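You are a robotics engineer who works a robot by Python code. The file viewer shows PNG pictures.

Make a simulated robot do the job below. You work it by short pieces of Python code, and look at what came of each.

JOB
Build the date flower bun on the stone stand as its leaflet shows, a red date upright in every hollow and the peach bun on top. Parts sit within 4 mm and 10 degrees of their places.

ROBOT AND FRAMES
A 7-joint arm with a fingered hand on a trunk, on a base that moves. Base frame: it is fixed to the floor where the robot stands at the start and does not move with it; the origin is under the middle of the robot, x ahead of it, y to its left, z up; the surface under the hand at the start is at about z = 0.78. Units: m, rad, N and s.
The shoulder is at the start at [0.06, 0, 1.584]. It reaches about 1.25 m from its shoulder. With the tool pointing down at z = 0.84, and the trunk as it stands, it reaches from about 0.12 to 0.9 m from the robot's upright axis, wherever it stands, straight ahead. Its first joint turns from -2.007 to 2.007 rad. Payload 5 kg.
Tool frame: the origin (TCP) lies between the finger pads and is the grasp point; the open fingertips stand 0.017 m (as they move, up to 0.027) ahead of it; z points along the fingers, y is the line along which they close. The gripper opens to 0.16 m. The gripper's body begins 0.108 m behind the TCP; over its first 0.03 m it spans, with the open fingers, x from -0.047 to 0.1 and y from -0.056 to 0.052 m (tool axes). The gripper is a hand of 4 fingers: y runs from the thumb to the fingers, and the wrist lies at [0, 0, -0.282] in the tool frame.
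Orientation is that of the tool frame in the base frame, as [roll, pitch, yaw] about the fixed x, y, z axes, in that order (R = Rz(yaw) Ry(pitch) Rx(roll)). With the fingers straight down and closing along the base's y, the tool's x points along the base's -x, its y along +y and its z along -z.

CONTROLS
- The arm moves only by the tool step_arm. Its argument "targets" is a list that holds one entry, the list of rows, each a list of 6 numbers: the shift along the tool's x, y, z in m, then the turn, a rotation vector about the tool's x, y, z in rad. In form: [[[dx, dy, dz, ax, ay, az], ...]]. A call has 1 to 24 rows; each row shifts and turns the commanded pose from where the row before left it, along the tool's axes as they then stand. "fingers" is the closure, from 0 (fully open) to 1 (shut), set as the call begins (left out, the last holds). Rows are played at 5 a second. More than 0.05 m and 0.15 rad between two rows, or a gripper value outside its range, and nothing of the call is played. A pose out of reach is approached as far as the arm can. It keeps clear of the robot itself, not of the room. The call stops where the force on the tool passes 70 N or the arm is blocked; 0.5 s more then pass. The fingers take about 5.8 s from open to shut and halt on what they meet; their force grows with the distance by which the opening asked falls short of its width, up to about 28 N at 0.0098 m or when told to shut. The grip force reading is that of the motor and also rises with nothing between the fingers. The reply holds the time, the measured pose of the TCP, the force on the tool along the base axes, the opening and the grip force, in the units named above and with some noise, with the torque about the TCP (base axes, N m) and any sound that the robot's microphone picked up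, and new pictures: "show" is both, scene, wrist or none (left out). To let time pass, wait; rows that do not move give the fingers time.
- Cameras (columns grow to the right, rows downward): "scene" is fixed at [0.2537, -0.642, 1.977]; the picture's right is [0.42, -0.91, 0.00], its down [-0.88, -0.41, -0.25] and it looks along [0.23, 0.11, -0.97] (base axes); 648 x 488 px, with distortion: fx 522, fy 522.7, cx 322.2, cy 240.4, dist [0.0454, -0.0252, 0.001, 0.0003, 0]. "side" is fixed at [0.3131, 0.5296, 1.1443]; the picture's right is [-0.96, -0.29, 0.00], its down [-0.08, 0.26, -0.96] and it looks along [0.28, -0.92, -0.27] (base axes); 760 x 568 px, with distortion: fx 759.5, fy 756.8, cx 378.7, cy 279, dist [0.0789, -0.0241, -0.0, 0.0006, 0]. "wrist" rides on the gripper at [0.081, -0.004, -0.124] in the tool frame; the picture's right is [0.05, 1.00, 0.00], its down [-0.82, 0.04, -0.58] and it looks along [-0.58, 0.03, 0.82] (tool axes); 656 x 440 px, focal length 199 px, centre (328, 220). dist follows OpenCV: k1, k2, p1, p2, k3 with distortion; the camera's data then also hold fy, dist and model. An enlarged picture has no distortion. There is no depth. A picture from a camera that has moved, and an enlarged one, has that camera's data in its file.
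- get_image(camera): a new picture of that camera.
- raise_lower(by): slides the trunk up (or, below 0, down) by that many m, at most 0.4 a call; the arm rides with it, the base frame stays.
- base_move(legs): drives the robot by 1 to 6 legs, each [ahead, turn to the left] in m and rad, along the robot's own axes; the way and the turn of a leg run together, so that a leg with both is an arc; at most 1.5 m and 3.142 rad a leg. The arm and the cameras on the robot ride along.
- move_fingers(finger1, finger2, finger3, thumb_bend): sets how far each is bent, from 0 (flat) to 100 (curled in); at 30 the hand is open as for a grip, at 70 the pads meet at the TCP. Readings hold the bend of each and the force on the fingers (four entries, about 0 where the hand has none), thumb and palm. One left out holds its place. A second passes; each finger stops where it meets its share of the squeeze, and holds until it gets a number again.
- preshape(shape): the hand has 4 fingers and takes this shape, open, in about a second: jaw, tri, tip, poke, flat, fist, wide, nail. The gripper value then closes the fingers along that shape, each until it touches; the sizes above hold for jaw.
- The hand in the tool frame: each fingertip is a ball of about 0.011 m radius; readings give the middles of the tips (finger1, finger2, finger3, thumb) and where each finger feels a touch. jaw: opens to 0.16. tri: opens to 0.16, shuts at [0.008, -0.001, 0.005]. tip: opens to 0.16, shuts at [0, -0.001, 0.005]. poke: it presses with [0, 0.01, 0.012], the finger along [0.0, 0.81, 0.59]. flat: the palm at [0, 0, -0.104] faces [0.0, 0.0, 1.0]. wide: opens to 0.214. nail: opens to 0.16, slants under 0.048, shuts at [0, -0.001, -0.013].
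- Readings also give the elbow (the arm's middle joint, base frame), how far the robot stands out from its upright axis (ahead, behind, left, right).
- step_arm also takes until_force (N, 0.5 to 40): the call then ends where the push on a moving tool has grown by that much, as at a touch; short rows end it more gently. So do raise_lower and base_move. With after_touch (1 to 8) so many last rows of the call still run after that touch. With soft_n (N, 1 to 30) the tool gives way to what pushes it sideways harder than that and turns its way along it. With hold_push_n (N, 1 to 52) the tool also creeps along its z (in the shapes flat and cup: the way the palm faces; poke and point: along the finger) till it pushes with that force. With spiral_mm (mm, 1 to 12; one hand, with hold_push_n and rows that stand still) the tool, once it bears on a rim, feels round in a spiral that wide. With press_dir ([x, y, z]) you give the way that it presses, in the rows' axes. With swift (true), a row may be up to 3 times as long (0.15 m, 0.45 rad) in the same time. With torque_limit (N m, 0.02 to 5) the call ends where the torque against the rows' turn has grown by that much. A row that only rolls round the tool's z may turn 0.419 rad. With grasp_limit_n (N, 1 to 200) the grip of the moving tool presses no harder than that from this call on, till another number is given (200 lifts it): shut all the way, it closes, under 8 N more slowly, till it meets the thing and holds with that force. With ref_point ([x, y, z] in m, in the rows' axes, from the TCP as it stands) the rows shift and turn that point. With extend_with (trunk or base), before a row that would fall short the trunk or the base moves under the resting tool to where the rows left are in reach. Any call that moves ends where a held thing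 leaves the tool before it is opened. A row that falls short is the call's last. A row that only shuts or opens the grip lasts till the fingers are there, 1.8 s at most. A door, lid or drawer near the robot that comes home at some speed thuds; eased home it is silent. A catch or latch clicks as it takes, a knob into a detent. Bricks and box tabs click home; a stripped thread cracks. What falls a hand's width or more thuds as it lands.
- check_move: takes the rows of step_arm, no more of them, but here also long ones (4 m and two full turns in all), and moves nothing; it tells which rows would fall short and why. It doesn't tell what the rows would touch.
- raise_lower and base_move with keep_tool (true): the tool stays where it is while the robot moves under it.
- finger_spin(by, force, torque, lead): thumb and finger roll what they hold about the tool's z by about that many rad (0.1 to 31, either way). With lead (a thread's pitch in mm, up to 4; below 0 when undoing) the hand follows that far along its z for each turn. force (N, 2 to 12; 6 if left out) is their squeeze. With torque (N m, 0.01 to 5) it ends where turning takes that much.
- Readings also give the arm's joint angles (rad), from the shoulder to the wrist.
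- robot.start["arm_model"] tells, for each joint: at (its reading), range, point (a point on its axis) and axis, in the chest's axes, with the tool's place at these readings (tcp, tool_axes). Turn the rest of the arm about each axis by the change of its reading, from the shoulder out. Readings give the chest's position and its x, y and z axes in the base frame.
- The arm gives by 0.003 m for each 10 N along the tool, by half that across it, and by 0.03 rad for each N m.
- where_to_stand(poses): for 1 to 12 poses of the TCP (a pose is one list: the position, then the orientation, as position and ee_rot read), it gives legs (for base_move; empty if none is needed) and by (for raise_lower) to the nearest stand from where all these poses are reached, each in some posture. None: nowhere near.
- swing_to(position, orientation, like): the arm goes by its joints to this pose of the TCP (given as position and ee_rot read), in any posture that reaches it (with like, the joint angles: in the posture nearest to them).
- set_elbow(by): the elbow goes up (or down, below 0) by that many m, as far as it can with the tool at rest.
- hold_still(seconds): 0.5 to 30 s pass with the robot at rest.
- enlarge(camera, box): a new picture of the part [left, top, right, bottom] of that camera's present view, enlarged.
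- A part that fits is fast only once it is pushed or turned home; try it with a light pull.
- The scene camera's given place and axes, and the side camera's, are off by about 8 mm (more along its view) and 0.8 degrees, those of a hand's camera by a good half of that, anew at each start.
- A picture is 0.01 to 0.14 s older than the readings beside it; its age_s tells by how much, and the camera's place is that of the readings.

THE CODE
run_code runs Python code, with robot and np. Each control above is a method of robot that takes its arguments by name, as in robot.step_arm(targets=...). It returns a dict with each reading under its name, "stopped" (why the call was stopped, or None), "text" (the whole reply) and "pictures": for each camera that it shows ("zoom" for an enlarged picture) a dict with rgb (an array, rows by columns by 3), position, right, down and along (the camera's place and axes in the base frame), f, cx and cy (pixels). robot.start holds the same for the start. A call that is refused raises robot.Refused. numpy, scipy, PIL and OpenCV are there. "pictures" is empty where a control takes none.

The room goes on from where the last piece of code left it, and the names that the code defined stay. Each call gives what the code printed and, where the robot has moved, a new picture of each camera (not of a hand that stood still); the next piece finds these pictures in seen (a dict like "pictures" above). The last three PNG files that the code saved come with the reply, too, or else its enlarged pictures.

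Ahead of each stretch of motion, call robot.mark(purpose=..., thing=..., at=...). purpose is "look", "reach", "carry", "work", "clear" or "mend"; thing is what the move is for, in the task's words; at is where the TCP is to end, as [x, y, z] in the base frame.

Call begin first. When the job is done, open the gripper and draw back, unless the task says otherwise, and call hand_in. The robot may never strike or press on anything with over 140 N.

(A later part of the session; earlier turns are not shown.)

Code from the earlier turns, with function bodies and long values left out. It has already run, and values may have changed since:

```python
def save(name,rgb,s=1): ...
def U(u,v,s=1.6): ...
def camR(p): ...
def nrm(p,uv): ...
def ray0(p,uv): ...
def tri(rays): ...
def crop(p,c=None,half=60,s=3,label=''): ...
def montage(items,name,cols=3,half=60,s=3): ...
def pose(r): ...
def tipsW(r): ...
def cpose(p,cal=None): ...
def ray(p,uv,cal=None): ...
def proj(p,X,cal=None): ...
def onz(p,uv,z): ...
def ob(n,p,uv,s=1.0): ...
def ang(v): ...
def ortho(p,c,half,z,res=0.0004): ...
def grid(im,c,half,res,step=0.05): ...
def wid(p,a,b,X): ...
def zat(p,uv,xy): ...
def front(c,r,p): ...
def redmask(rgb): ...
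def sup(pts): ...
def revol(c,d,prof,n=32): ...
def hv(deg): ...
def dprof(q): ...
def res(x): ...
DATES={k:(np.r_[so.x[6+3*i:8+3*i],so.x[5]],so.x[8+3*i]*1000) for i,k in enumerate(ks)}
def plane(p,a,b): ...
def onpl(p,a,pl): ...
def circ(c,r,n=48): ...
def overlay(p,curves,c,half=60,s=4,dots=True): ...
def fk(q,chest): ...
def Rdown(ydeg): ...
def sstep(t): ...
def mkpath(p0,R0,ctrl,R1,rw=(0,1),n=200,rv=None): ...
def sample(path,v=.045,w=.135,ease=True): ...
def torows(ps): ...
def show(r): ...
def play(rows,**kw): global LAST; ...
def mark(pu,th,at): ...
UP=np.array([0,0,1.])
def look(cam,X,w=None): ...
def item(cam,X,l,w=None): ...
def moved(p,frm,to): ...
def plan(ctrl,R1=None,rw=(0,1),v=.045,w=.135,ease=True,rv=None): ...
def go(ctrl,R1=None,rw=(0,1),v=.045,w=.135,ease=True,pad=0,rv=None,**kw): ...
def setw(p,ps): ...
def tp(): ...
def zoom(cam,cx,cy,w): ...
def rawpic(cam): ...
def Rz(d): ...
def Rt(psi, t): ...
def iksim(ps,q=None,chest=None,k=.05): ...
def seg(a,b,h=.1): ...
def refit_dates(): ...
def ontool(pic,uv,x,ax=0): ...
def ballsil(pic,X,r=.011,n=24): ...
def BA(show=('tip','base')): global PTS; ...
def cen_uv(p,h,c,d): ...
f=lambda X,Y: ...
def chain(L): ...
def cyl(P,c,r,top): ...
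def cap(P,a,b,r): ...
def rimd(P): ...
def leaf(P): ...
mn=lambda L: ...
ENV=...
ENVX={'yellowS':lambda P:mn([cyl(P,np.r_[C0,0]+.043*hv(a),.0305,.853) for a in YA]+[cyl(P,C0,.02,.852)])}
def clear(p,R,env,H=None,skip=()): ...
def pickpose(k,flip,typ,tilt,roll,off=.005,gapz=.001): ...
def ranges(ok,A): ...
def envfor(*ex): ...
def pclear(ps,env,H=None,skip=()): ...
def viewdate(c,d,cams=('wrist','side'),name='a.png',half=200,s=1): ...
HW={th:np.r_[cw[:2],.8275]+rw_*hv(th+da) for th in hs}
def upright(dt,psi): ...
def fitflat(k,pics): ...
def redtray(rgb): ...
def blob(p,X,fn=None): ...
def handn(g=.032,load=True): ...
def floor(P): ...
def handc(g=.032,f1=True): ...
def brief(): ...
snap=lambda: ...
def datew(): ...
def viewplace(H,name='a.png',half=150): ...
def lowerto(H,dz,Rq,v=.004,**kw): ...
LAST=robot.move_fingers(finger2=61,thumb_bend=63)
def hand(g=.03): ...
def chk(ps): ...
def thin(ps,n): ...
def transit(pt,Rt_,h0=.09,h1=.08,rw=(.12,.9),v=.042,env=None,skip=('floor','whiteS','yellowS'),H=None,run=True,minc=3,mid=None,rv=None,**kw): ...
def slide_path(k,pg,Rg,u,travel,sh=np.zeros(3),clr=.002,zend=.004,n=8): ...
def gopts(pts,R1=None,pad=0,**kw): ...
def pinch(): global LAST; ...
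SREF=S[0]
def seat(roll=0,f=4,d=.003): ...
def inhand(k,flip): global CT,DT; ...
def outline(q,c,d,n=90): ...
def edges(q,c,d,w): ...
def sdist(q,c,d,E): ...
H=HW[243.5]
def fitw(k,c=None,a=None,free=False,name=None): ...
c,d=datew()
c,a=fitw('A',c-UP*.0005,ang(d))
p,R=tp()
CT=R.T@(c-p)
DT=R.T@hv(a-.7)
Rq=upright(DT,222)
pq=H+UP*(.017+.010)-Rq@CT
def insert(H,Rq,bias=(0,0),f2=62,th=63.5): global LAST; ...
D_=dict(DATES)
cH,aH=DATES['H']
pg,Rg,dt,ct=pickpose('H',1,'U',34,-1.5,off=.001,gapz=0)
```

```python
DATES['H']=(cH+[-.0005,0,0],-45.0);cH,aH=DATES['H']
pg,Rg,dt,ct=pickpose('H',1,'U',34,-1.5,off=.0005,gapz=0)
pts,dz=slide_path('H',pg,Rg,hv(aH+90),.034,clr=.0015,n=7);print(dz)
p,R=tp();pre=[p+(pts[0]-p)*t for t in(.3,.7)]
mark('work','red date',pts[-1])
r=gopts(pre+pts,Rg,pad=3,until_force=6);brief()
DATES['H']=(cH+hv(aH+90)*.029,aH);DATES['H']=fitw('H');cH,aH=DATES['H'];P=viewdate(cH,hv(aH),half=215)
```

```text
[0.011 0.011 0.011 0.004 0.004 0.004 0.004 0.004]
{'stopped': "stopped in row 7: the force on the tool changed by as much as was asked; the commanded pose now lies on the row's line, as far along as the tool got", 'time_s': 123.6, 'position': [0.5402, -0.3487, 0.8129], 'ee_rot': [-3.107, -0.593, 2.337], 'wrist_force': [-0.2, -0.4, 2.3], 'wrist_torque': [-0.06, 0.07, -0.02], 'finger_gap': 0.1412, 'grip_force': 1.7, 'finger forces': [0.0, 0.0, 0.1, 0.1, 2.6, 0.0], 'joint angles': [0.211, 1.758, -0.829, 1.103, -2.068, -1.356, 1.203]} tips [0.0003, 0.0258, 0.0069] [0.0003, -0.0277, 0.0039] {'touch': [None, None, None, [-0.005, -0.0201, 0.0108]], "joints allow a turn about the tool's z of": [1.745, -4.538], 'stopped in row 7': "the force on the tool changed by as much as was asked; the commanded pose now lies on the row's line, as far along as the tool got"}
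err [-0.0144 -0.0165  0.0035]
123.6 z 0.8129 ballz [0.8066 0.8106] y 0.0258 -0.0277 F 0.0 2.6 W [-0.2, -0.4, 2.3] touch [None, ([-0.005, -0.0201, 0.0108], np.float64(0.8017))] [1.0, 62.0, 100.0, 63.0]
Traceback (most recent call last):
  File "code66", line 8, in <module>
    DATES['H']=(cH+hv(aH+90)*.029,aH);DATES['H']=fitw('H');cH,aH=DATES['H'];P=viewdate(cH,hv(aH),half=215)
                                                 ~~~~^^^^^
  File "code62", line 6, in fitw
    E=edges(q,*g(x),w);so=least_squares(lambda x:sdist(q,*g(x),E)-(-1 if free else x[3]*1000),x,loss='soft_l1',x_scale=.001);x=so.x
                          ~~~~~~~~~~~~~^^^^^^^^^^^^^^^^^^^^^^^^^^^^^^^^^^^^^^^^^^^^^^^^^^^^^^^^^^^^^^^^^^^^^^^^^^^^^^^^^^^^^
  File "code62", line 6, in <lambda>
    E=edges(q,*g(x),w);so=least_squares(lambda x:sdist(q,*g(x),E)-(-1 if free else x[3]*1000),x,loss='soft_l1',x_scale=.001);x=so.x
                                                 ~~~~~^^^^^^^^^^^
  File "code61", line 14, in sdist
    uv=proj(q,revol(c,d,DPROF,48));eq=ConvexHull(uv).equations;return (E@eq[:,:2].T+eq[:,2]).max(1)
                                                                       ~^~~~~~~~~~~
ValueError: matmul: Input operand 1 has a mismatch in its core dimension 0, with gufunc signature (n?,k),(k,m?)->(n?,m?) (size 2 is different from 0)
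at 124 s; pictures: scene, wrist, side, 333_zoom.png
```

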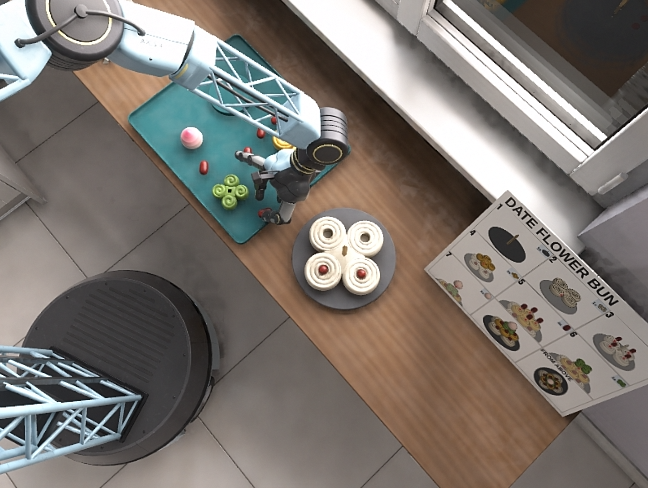

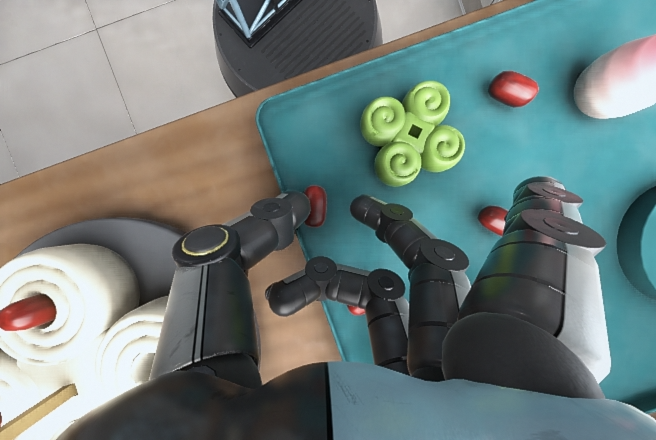

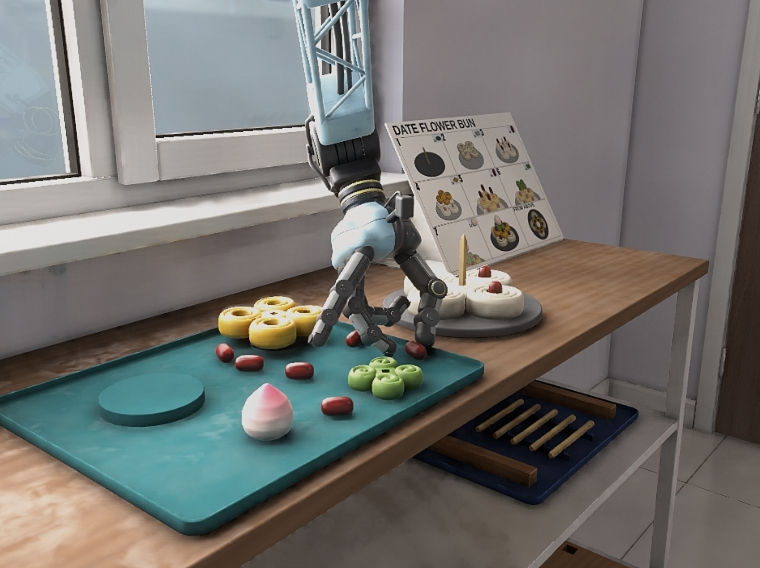

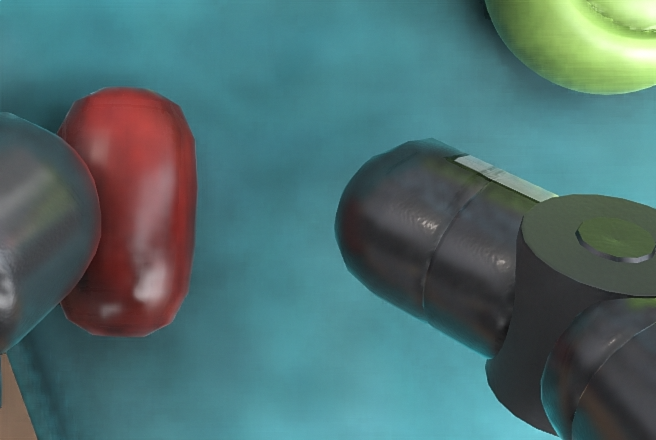

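```python
DATES['H']=(cH,aH);p,R=tp();u=hv(aH+90)
pts=[p+u*s+UP*z for s,z in((.001,.0012),(.005,.0012),(.010,.0008),(.015,0),(.020,-.001),(.025,-.002))]
mark('work','red date',pts[-1])
r=gopts(pts,Rg,pad=2,until_force=6);brief()
s=(tp()[0]-p)@u;DATES['H']=(cH+u*(s+.002),aH);DATES['H']=fitw('H');cH,aH=DATES['H'];P=viewdate(cH,hv(aH),half=215)
```

```text
{'stopped': "stopped in row 5: the force on the tool changed by as much as was asked; the commanded pose now lies on the row's line, as far along as the tool got", 'time_s': 125.2, 'position': [0.5477, -0.341, 0.8146], 'ee_rot': [-3.11, -0.593, 2.338], 'wrist_force': [0.2, -0.4, 0.1], 'wrist_torque': [-0.01, 0.0, 0.01], 'finger_gap': 0.1411, 'grip_force': 0.2, 'finger forces': [0.0, 0.0, 0.1, 0.0, 0.0, 0.0], 'joint angles': [0.199, 1.754, -0.826, 1.101, -2.065, -1.36, 1.211]} tips [0.0003, 0.0258, 0.0069] [0.0003, -0.0277, 0.0039] {"joints allow a turn about the tool's z of": [1.745, -4.538], 'stopped in row 5': "the force on the tool changed by as much as was asked; the commanded pose now lies on the row's line, as far along as the tool got"}
err [-0.0102 -0.01    0.0037]
125.2 z 0.8146 ballz [0.8084 0.8123] y 0.0258 -0.0277 F 0.0 0.0 W [0.2, -0.4, 0.1] touch [None, None] [1.0, 62.0, 100.0, 63.0]
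H fit [ 0.5361 -0.3453] -41.5 moved [-0.0003  0.0004] 3.5 n 68 rms 0.76 x3 -1.41
at 125 s; pictures: scene, wrist, side, a.png
```

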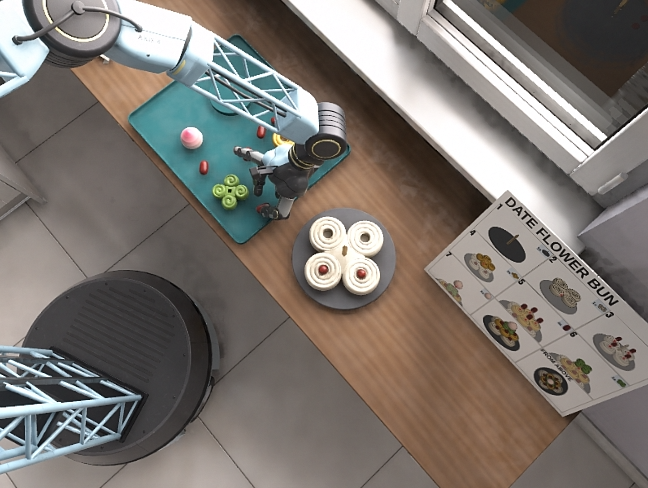

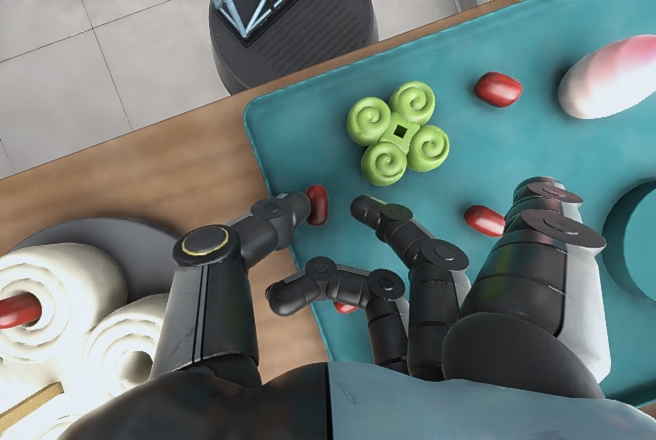

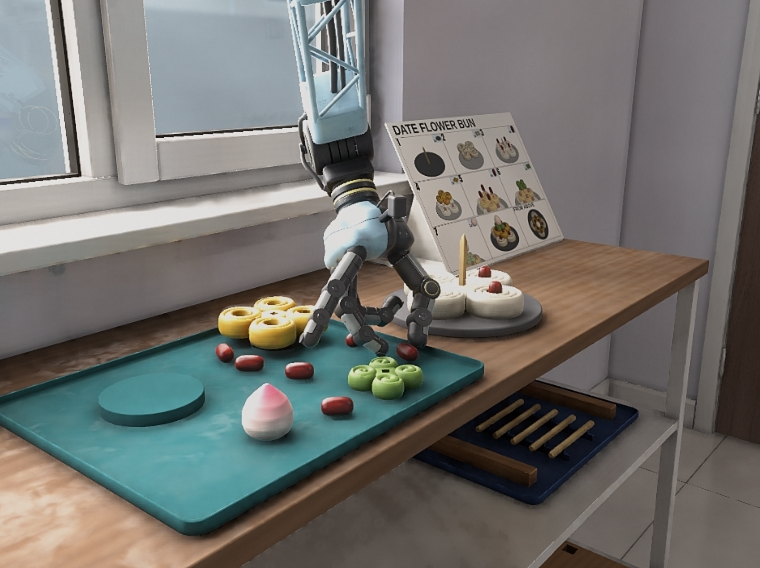

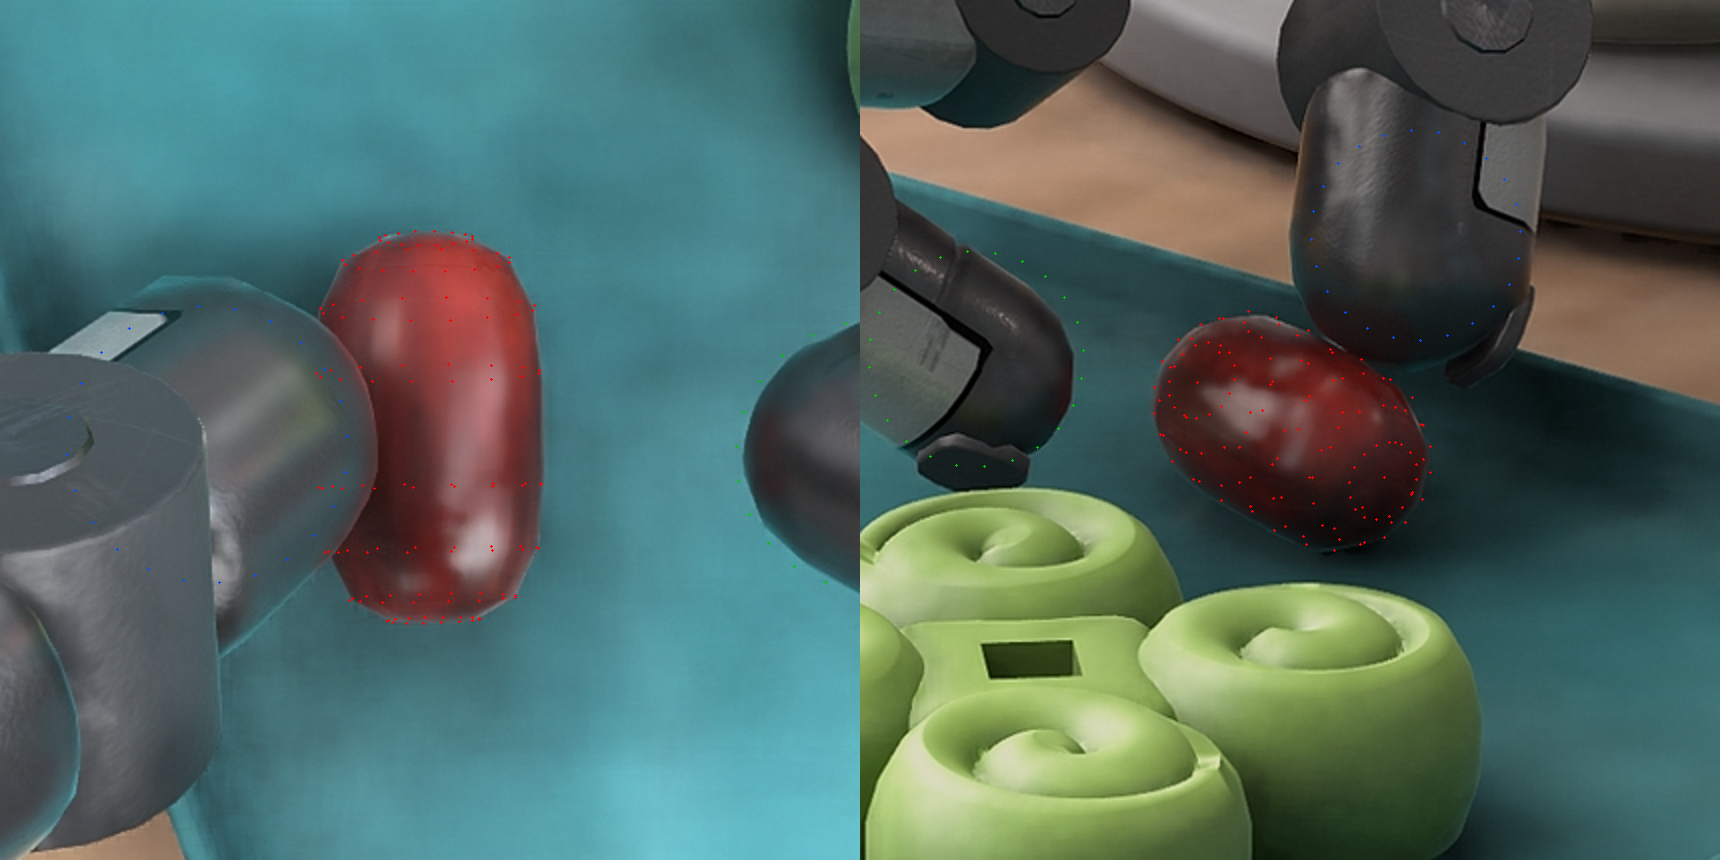

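```python
HAND=hand(.030)
pg,Rg,dt,ct=pickpose('H',1,'U',34,-1.5,off=.0005,gapz=0);u=hv(aH+90);p,R=tp();print((p-pg)@u,(p-pg)[2])
pts=[pg+u*s+UP*z for s,z in((.009,.009),(.0065,.006),(.006,.004),(.009,.004),(.014,.004),(.019,.004),(.022,.004))]
cl=[clear(q,Rg,envfor('dH'),skip=('floor',)) for q in pts];print(cl)
if min(c[0] for c in cl)>0.0005:
    mark('work','red date',pts[-1])
    r=gopts(pts,Rg,pad=2,until_force=7);brief()
    s=(tp()[0]-pg)@u;DATES['H']=(cH+u*max(s-.006,0),aH);DATES['H']=fitw('H');cH,aH=DATES['H'];P=viewdate(cH,hv(aH),half=215)
```

```text
0.009649293369164837 0.009239071740440252
[(0.006981599671365131, 'tht', 'rim'), (0.003790072455792653, 'tht', 'rim'), (0.001853748233110815, 'tht', 'rim'), (0.00217999620410058, 'tht', 'rim'), (0.005252734671495187, 'tht', 'rim'), (0.00473753171114686, 'f2t', 'green'), (0.0037684061197829502, 'f2t', 'green')]
{'stopped': None, 'time_s': 127.1, 'position': [0.5534, -0.3304, 0.8069], 'ee_rot': [-3.11, -0.593, 2.397], 'wrist_force': [-0.1, -0.3, -0.3], 'wrist_torque': [0.0, 0.0, -0.04], 'finger_gap': 0.1411, 'grip_force': 0.1, 'finger forces': [0.1, 0.0, 0.1, 0.0, 0.0, 0.0], 'joint angles': [0.175, 1.768, -0.827, 1.086, -2.075, -1.353, 1.196]} tips [0.0003, 0.0258, 0.0069] [0.0003, -0.0277, 0.0039] {'mean force': [0.0, -0.27, 0.09], "joints allow a turn about the tool's z of": [1.745, -4.538]}
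err [-0.0006 -0.0003 -0.0025]
127.1 z 0.8069 ballz [0.8007 0.8046] y 0.0258 -0.0277 F 0.0 0.0 W [0.0, -0.27, 0.09] touch [None, None] [1.0, 62.0, 100.0, 63.0]
H fit [ 0.5589 -0.3533] -49.5 moved [ 0.0127 -0.0195] -8.0 n 1 rms 0.0 x3 95.02
at 127 s; pictures: scene, wrist, side, a.png
```

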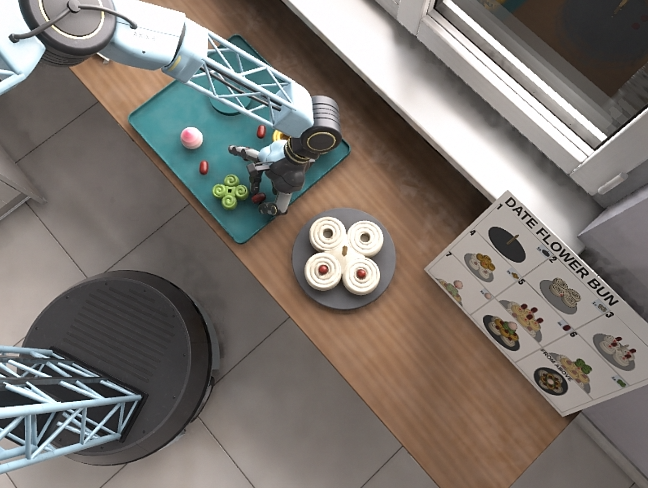

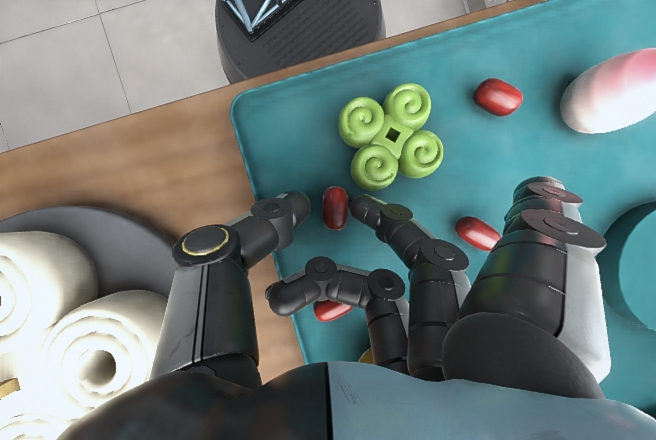

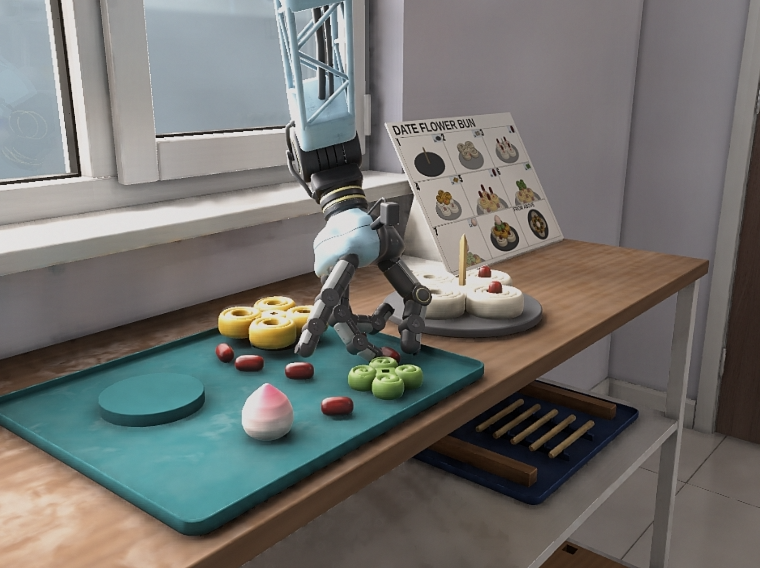

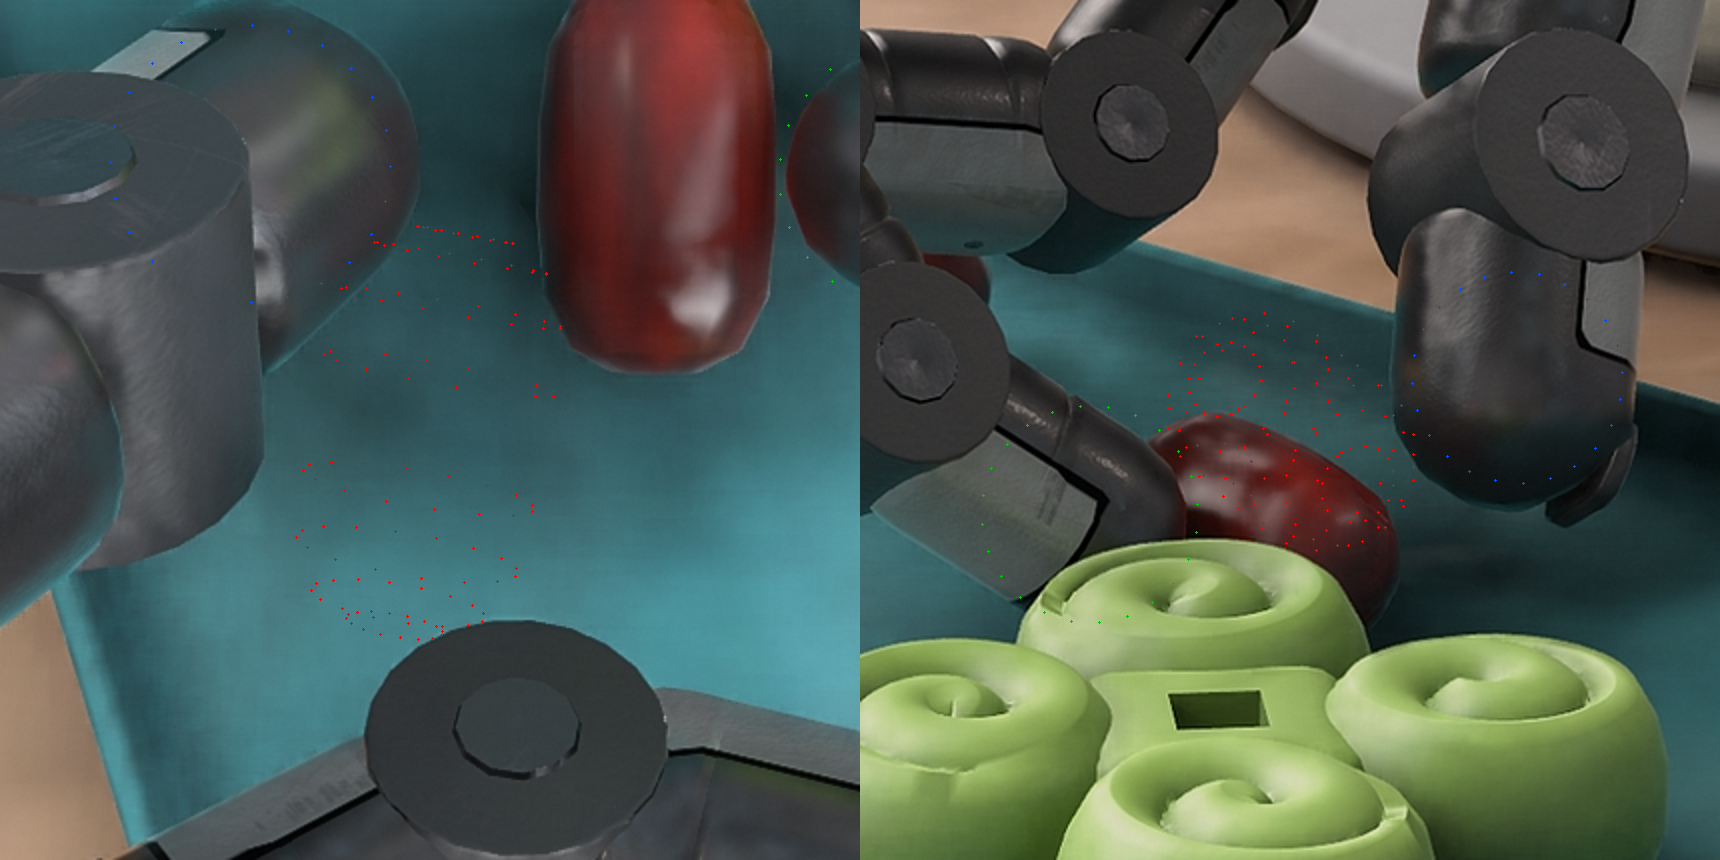

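```python
def refit(k,c0,a0):
    q=look('wrist',c0,160);b=blob(q,c0,lambda a:a[...,0].astype(float)>1.3*a[...,1]);c=onz(q,(b.max(0)+b.min(0))/2,.7943);DATES[k]=(c,a0);DATES[k]=fitw(k);return DATES[k]
p,R=tp();cH,aH=refit('H',np.r_[(p+R@[0,0,.012])[:2],.7943],-41.5)
HAND=hand(.028)
pg,Rg,dt,ct=pickpose('H',1,'U',34,-1,off=.0035,gapz=0);pg=pg-.0015*hv(aH+90)+UP*.0003;print(pg,pg-p,clear(pg,Rg,envfor('dH'),skip=('floor',)))
def settle(pg,Rg):
    r=go([pg],Rg,v=.004,w=.04,ease=False,pad=2);brief()
    if max(LAST['finger forces'])>.35 and min([(tp()[0]+tp()[1]@x)[2] for x in LAST.get('touch',[]) if x is not None]+[1])<.79:
        gopts([tp()[0]+UP*.0012]);brief()
if np.linalg.norm(pg-p)<.012:
    mark('reach','red date',pg);settle(pg,Rg)
    P=viewdate(cH,hv(aH),half=215)
```

```text
H fit [ 0.5537 -0.3248] -39.7 moved [ 0.     -0.0003] 1.8 n 68 rms 0.71 x3 -2.29
[ 0.5583 -0.3291  0.806 ] [ 0.0049  0.0013 -0.0009] (0.004836405376494127, 'f2t', 'green')
{'stopped': None, 'time_s': 128.2, 'position': [0.5582, -0.3281, 0.8062], 'ee_rot': [-3.118, -0.592, 2.435], 'wrist_force': [-0.1, -0.2, -0.5], 'wrist_torque': [-0.01, 0.01, 0.03], 'finger_gap': 0.1411, 'grip_force': 0.0, 'finger forces': [0.0, 0.0, 0.0, 0.1, 0.0, 0.0], 'joint angles': [0.168, 1.77, -0.829, 1.073, -2.084, -1.353, 1.18]} tips [0.0003, 0.0258, 0.0069] [0.0003, -0.0277, 0.0039] {'mean force': [-0.23, 0.27, 0.11], "joints allow a turn about the tool's z of": [1.745, -4.363]}
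rows 2 at [ 0.5582 -0.3281  0.8062] err [-0.0001  0.001   0.0002] [-0.0025  0.0004  0.0003]
128.2 z 0.8062 ballz [0.8001 0.8037] y 0.0258 -0.0277 F 0.0 0.0 W [-0.23, 0.27, 0.11] touch [None, None] [1.0, 62.0, 100.0, 63.0]
at 128 s; pictures: scene, wrist, side, a.png
```

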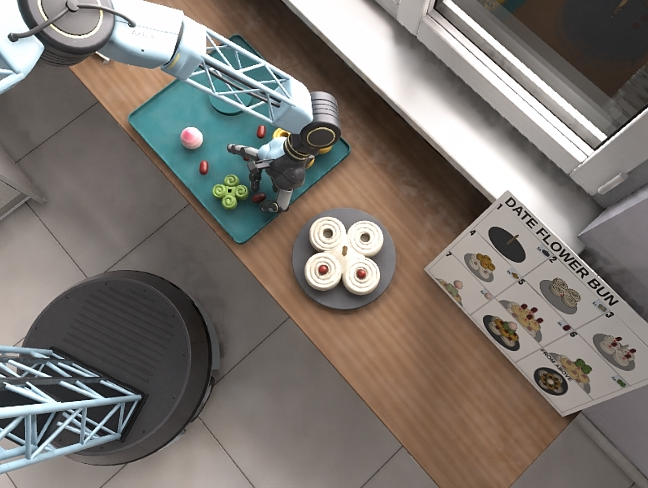

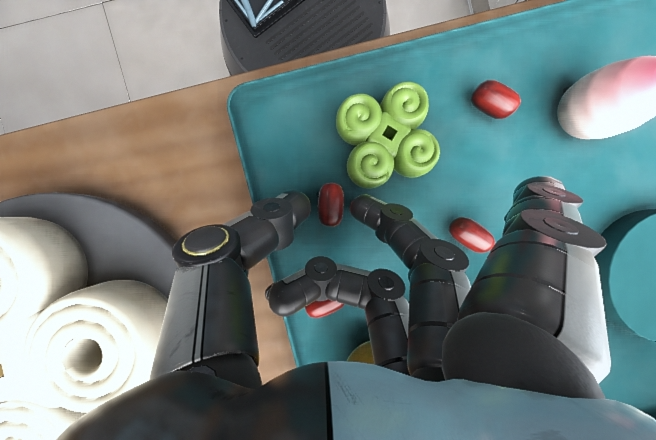

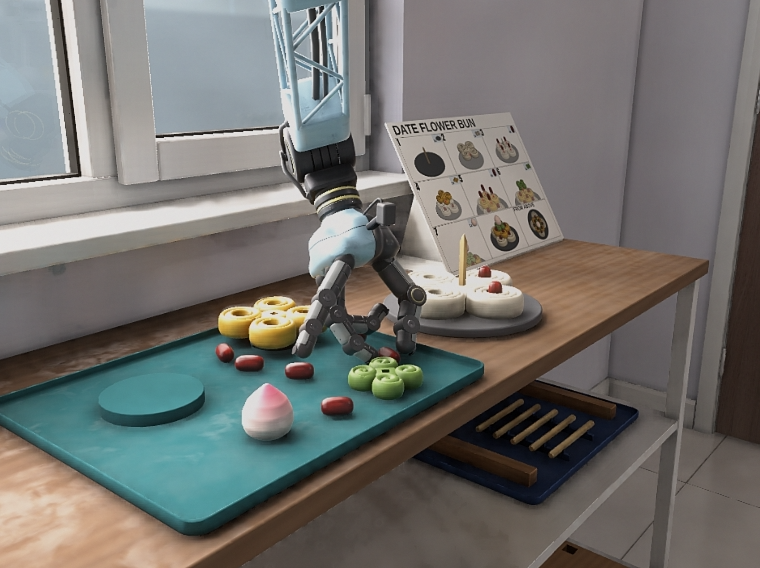

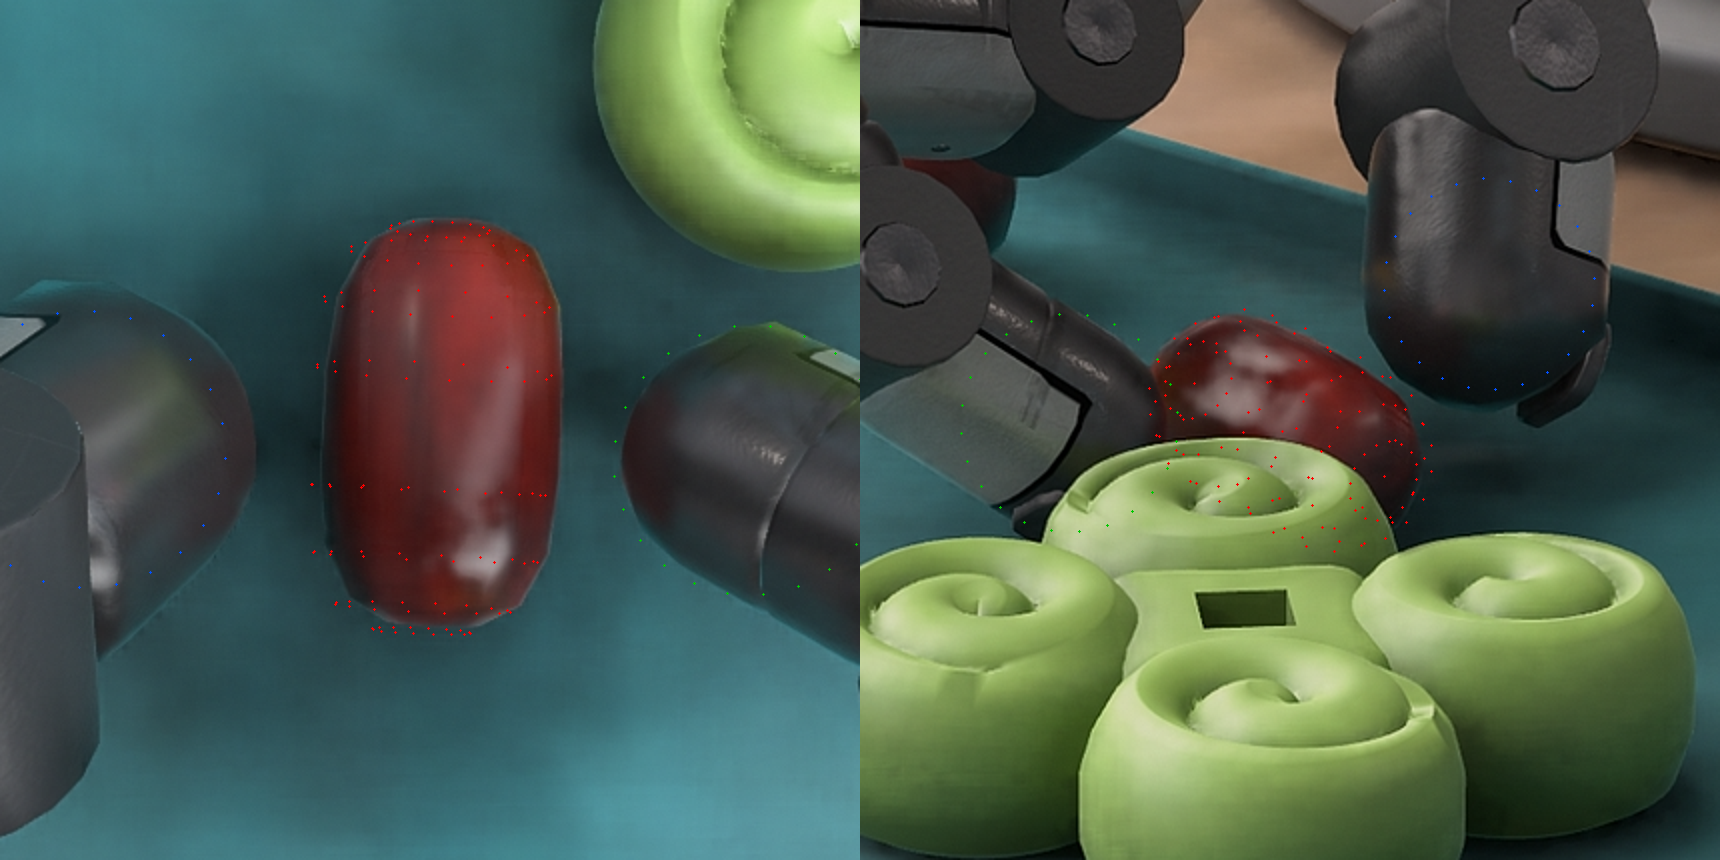

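```python
p,R=tp();settle(p-UP*.001,R)
pinch();save('b.png',np.hstack([SREF,snap()]),1.5)
```

```text
{'stopped': None, 'time_s': 128.9, 'position': [0.5582, -0.3282, 0.806], 'ee_rot': [-3.118, -0.592, 2.435], 'wrist_force': [0.4, 0.0, 0.1], 'wrist_torque': [0.01, -0.03, 0.0], 'finger_gap': 0.1411, 'grip_force': 0.1, 'finger forces': [0.0, 0.1, 0.1, 0.1, 0.0, 0.0], 'joint angles': [0.169, 1.77, -0.829, 1.073, -2.084, -1.353, 1.18]} tips [0.0003, 0.0258, 0.0069] [0.0003, -0.0277, 0.0039] {'mean force': [0.12, -0.42, -0.32], "joints allow a turn about the tool's z of": [1.745, -4.363]}
rows 1 at [ 0.5582 -0.3282  0.806 ] err [ 0.     -0.0001  0.0008] [0. 0. 0.]
128.9 z 0.806 ballz [0.7999 0.8035] y 0.0258 -0.0277 F 0.1 0.0 W [0.12, -0.42, -0.32] touch [None, None] [1.0, 62.0, 100.0, 63.0]
130.2 z 0.806 ballz [0.8005 0.8031] y 0.0239 -0.0249 F 0.1 0.1 W [0.15, -0.02, 0.14] touch [None, None] [1.0, 63.0, 100.0, 64.0]
130.7 z 0.806 ballz [0.7996 0.8033] y 0.0231 -0.024 F 0.1 0.0 W [0.26, 0.33, -0.02] touch [None, None] [1.0, 64.0, 100.0, 64.0]
131.2 z 0.806 ballz [0.8004 0.8026] y 0.0225 -0.0217 F 0.0 0.1 W [0.4, -0.12, -0.01] touch [None, None] [1.0, 64.0, 100.0, 65.0]
131.7 z 0.806 ballz [0.7997 0.8033] y 0.0216 -0.0207 F 0.1 0.0 W [0.16, -0.46, 0.26] touch [None, None] [1.0, 65.0, 100.0, 65.0]
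132.2 z 0.806 ballz [0.7996 0.803 ] y 0.0195 -0.0199 F 0.2 0.1 W [0.09, 0.22, -0.19] touch [None, None] [1.0, 65.0, 100.0, 66.0]
132.7 z 0.806 ballz [0.7996 0.803 ] y 0.0195 -0.0199 F 0.4 0.4 W [0.23, -0.02, 0.36] touch [([-0.0021, 0.0092, 0.0102], np.float64(0.7962)), ([-0.0021, -0.008, 0.0058], np.float64(0.8002))] [1.0, 65.0, 100.0, 66.0]
133.2 z 0.8061 ballz [0.7997 0.8035] y 0.0195 -0.0192 F 0.7 1.0 W [-0.22, 0.08, 0.45] touch [([-0.0024, 0.0116, 0.0097], np.float64(0.7965)), ([-0.0027, -0.0085, 0.0073], np.float64(0.7987))] [1.0, 65.0, 100.0, 67.0]
at 133 s; pictures: scene, wrist, side, b.png
```

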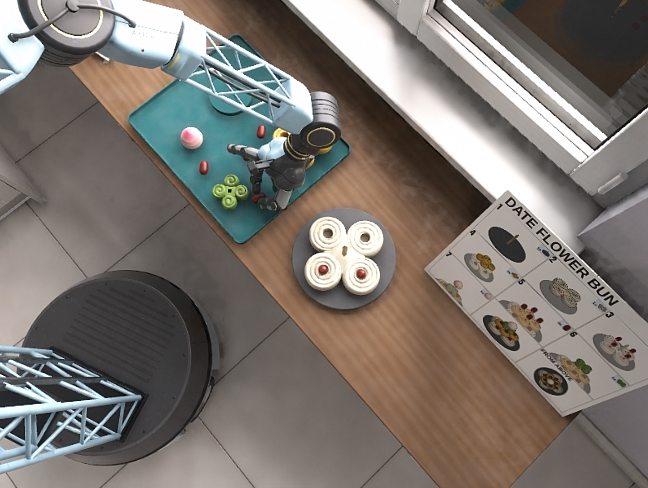

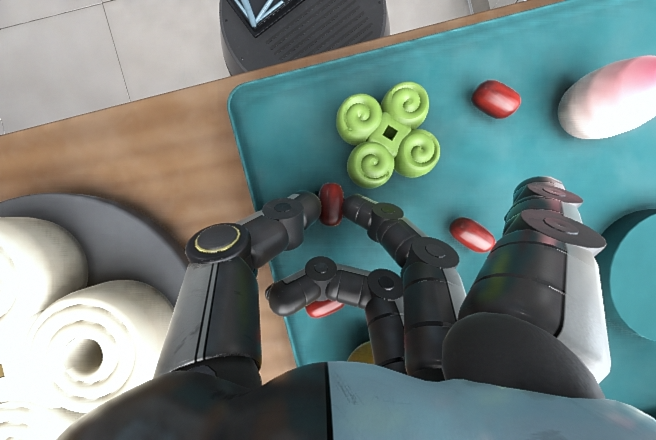

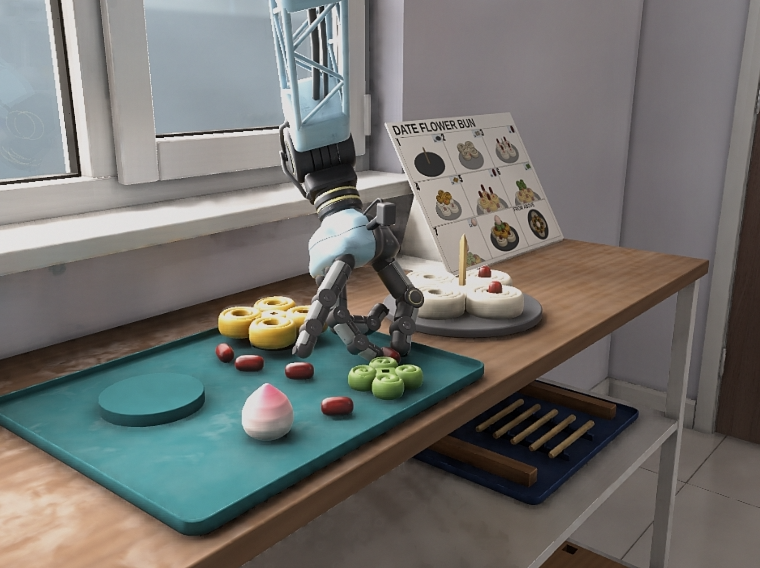

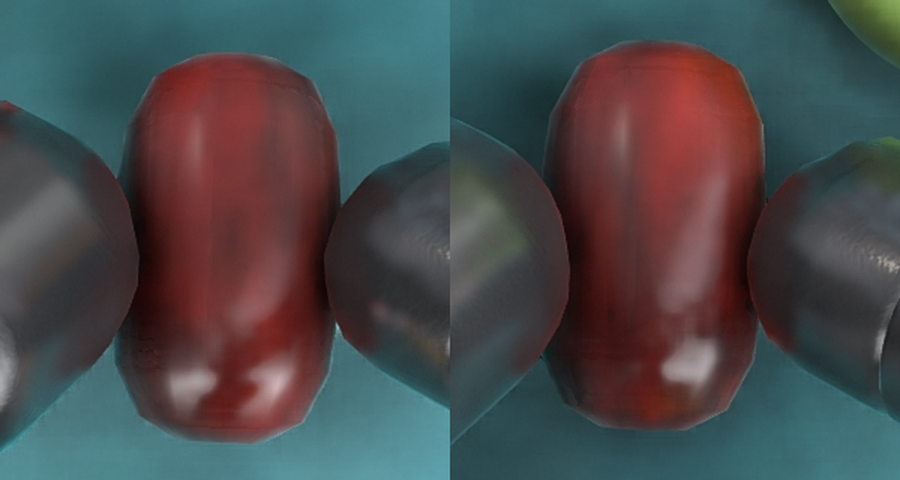

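```python
import inspect
brief();inhand('H',1);c,d=datew();viewdate(c,d);print(c,d)
```

```text
133.2 z 0.8061 ballz [0.7997 0.8035] y 0.0195 -0.0192 F 0.7 1.0 W [-0.22, 0.08, 0.45] touch [([-0.0024, 0.0116, 0.0097], np.float64(0.7965)), ([-0.0027, -0.0085, 0.0073], np.float64(0.7987))] [1.0, 65.0, 100.0, 67.0]
H fit [ 0.5538 -0.3238] -39.9 moved [0.0001 0.001 ] -0.1 n 51 rms 0.65 x3 -2.48
CT [-0.0017  0.0009  0.0137] DT [0.8298 0.0024 0.5581]
[ 0.5538 -0.3238  0.7938] [-0.7676  0.641  -0.    ]
at 133 s; pictures: a.png
```

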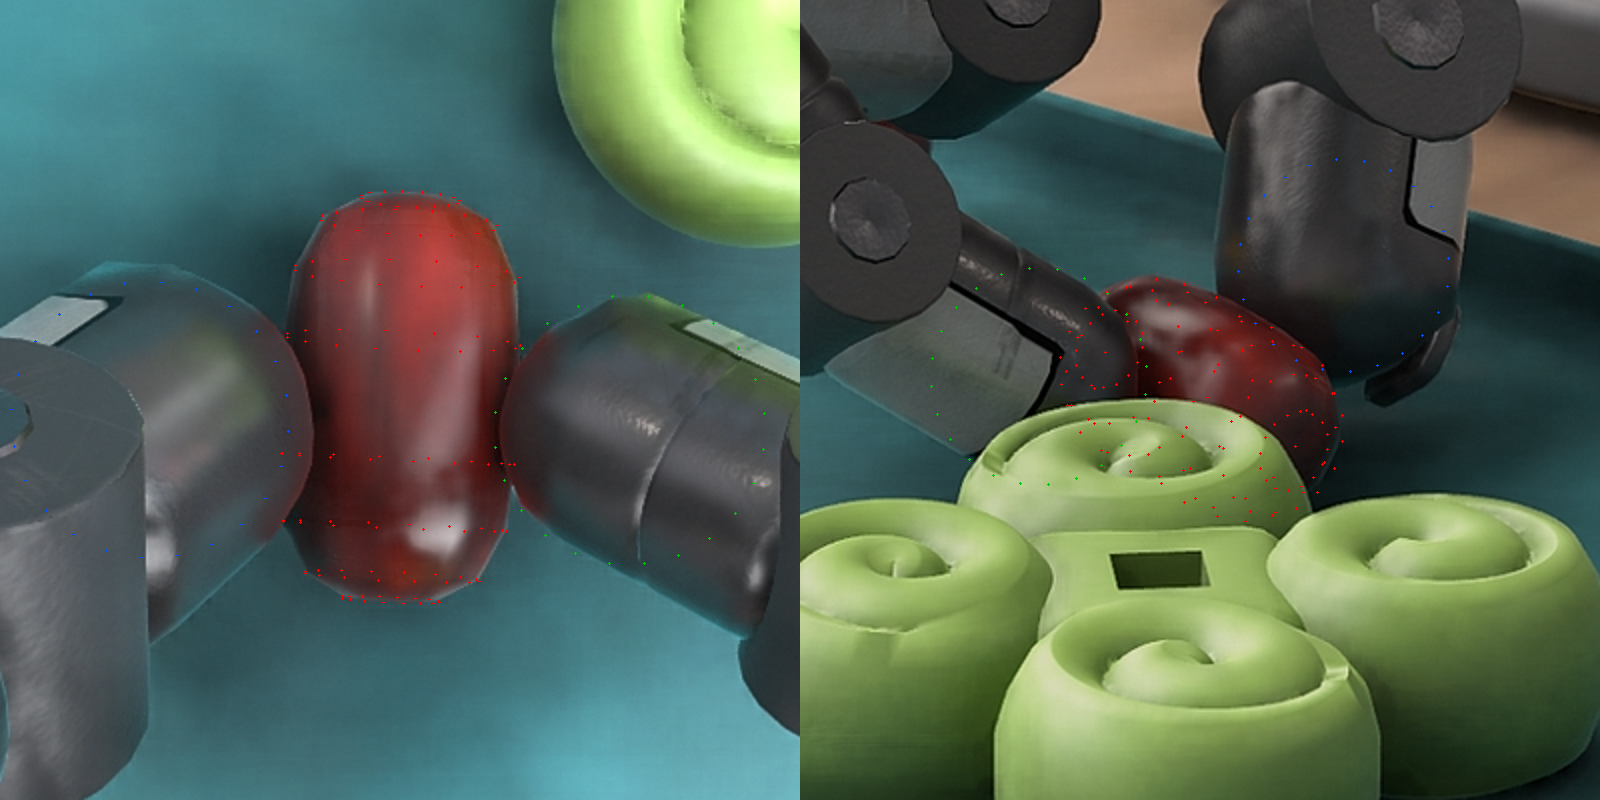

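```python
s0=snap()
mark('carry','red date',HW[63.5]+UP*.03)
seat();inhand('H',1);s1=snap()
p,R=tp();go([p+UP*.013],v=.004,ease=False,pad=2);brief();s2=snap()
save('b.png',np.hstack([s0,s1,s2]));c,d=datew();viewdate(c,d)
```

```text
{'stopped': "stopped in row 4: the force on the tool changed by as much as was asked; the commanded pose now lies on the row's line, as far along as the tool got", 'time_s': 134.6, 'position': [0.5591, -0.3303, 0.8047], 'ee_rot': [-3.118, -0.592, 2.435], 'wrist_force': [-0.6, 0.3, 2.1], 'wrist_torque': [0.0, 0.01, -0.02], 'finger_gap': 0.1323, 'grip_force': 2.0, 'finger forces': [0.0, 1.5, 0.0, 0.0, 2.2, 0.1], 'joint angles': [0.173, 1.773, -0.831, 1.065, -2.084, -1.354, 1.183]} tips [0.0002, 0.0195, 0.0074] [-0.0003, -0.0183, 0.004] {'touch': [None, [-0.0017, 0.0121, 0.0105], None, [-0.0019, -0.0067, 0.0068]], "joints allow a turn about the tool's z of": [1.745, -4.363], 'stopped in row 4': "the force on the tool changed by as much as was asked; the commanded pose now lies on the row's line, as far along as the tool got"}
rows 4 at [ 0.5591 -0.3303  0.8047] err [ 0.001  -0.002   0.0016] [0. 0. 0.]
134.6 z 0.8047 ballz [0.7983 0.8016] y 0.0195 -0.0183 F 1.5 2.2 W [-0.6, 0.3, 2.1] touch [([-0.0017, 0.0121, 0.0105], np.float64(0.7948)), ([-0.0019, -0.0067, 0.0068], np.float64(0.7981))] [1.0, 65.0, 100.0, 68.0]
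H fit [ 0.5545 -0.3247] -39.4 moved [0.0009 0.0001] 0.4 n 52 rms 0.64 x3 -2.64
CT [-0.0002  0.0016  0.013 ] DT [ 0.8297 -0.0064  0.5582]
{'stopped': None, 'time_s': 135.9, 'position': [0.5573, -0.33, 0.8187], 'ee_rot': [-3.118, -0.592, 2.435], 'wrist_force': [0.0, 0.6, 0.3], 'wrist_torque': [-0.02, -0.01, -0.05], 'finger_gap': 0.1317, 'grip_force': 1.0, 'finger forces': [0.1, 1.1, 0.0, 0.0, 1.1, 0.0], 'joint angles': [0.161, 1.752, -0.834, 1.1, -2.084, -1.356, 1.168]} tips [0.001, 0.0207, 0.0086] [-0.0003, -0.017, 0.0053] {'mean force': [0.54, -0.01, -0.05], 'touch': [None, [-0.0023, 0.0126, 0.0101], None, [-0.0017, -0.0058, 0.0082]], "joints allow a turn about the tool's z of": [1.92, -4.363]}
rows 4 at [ 0.5573 -0.33    0.8187] err [-0.0018  0.0003  0.001 ] [0. 0. 0.]
135.9 z 0.8187 ballz [0.8117 0.8145] y 0.0207 -0.017 F 1.1 1.1 W [0.54, -0.01, -0.05] touch [([-0.0023, 0.0126, 0.0101], np.float64(0.8088)), ([-0.0017, -0.0058, 0.0082], np.float64(0.8111))] [1.0, 64.0, 100.0, 68.0]
at 136 s; pictures: scene, wrist, side, b.png, a.png
```

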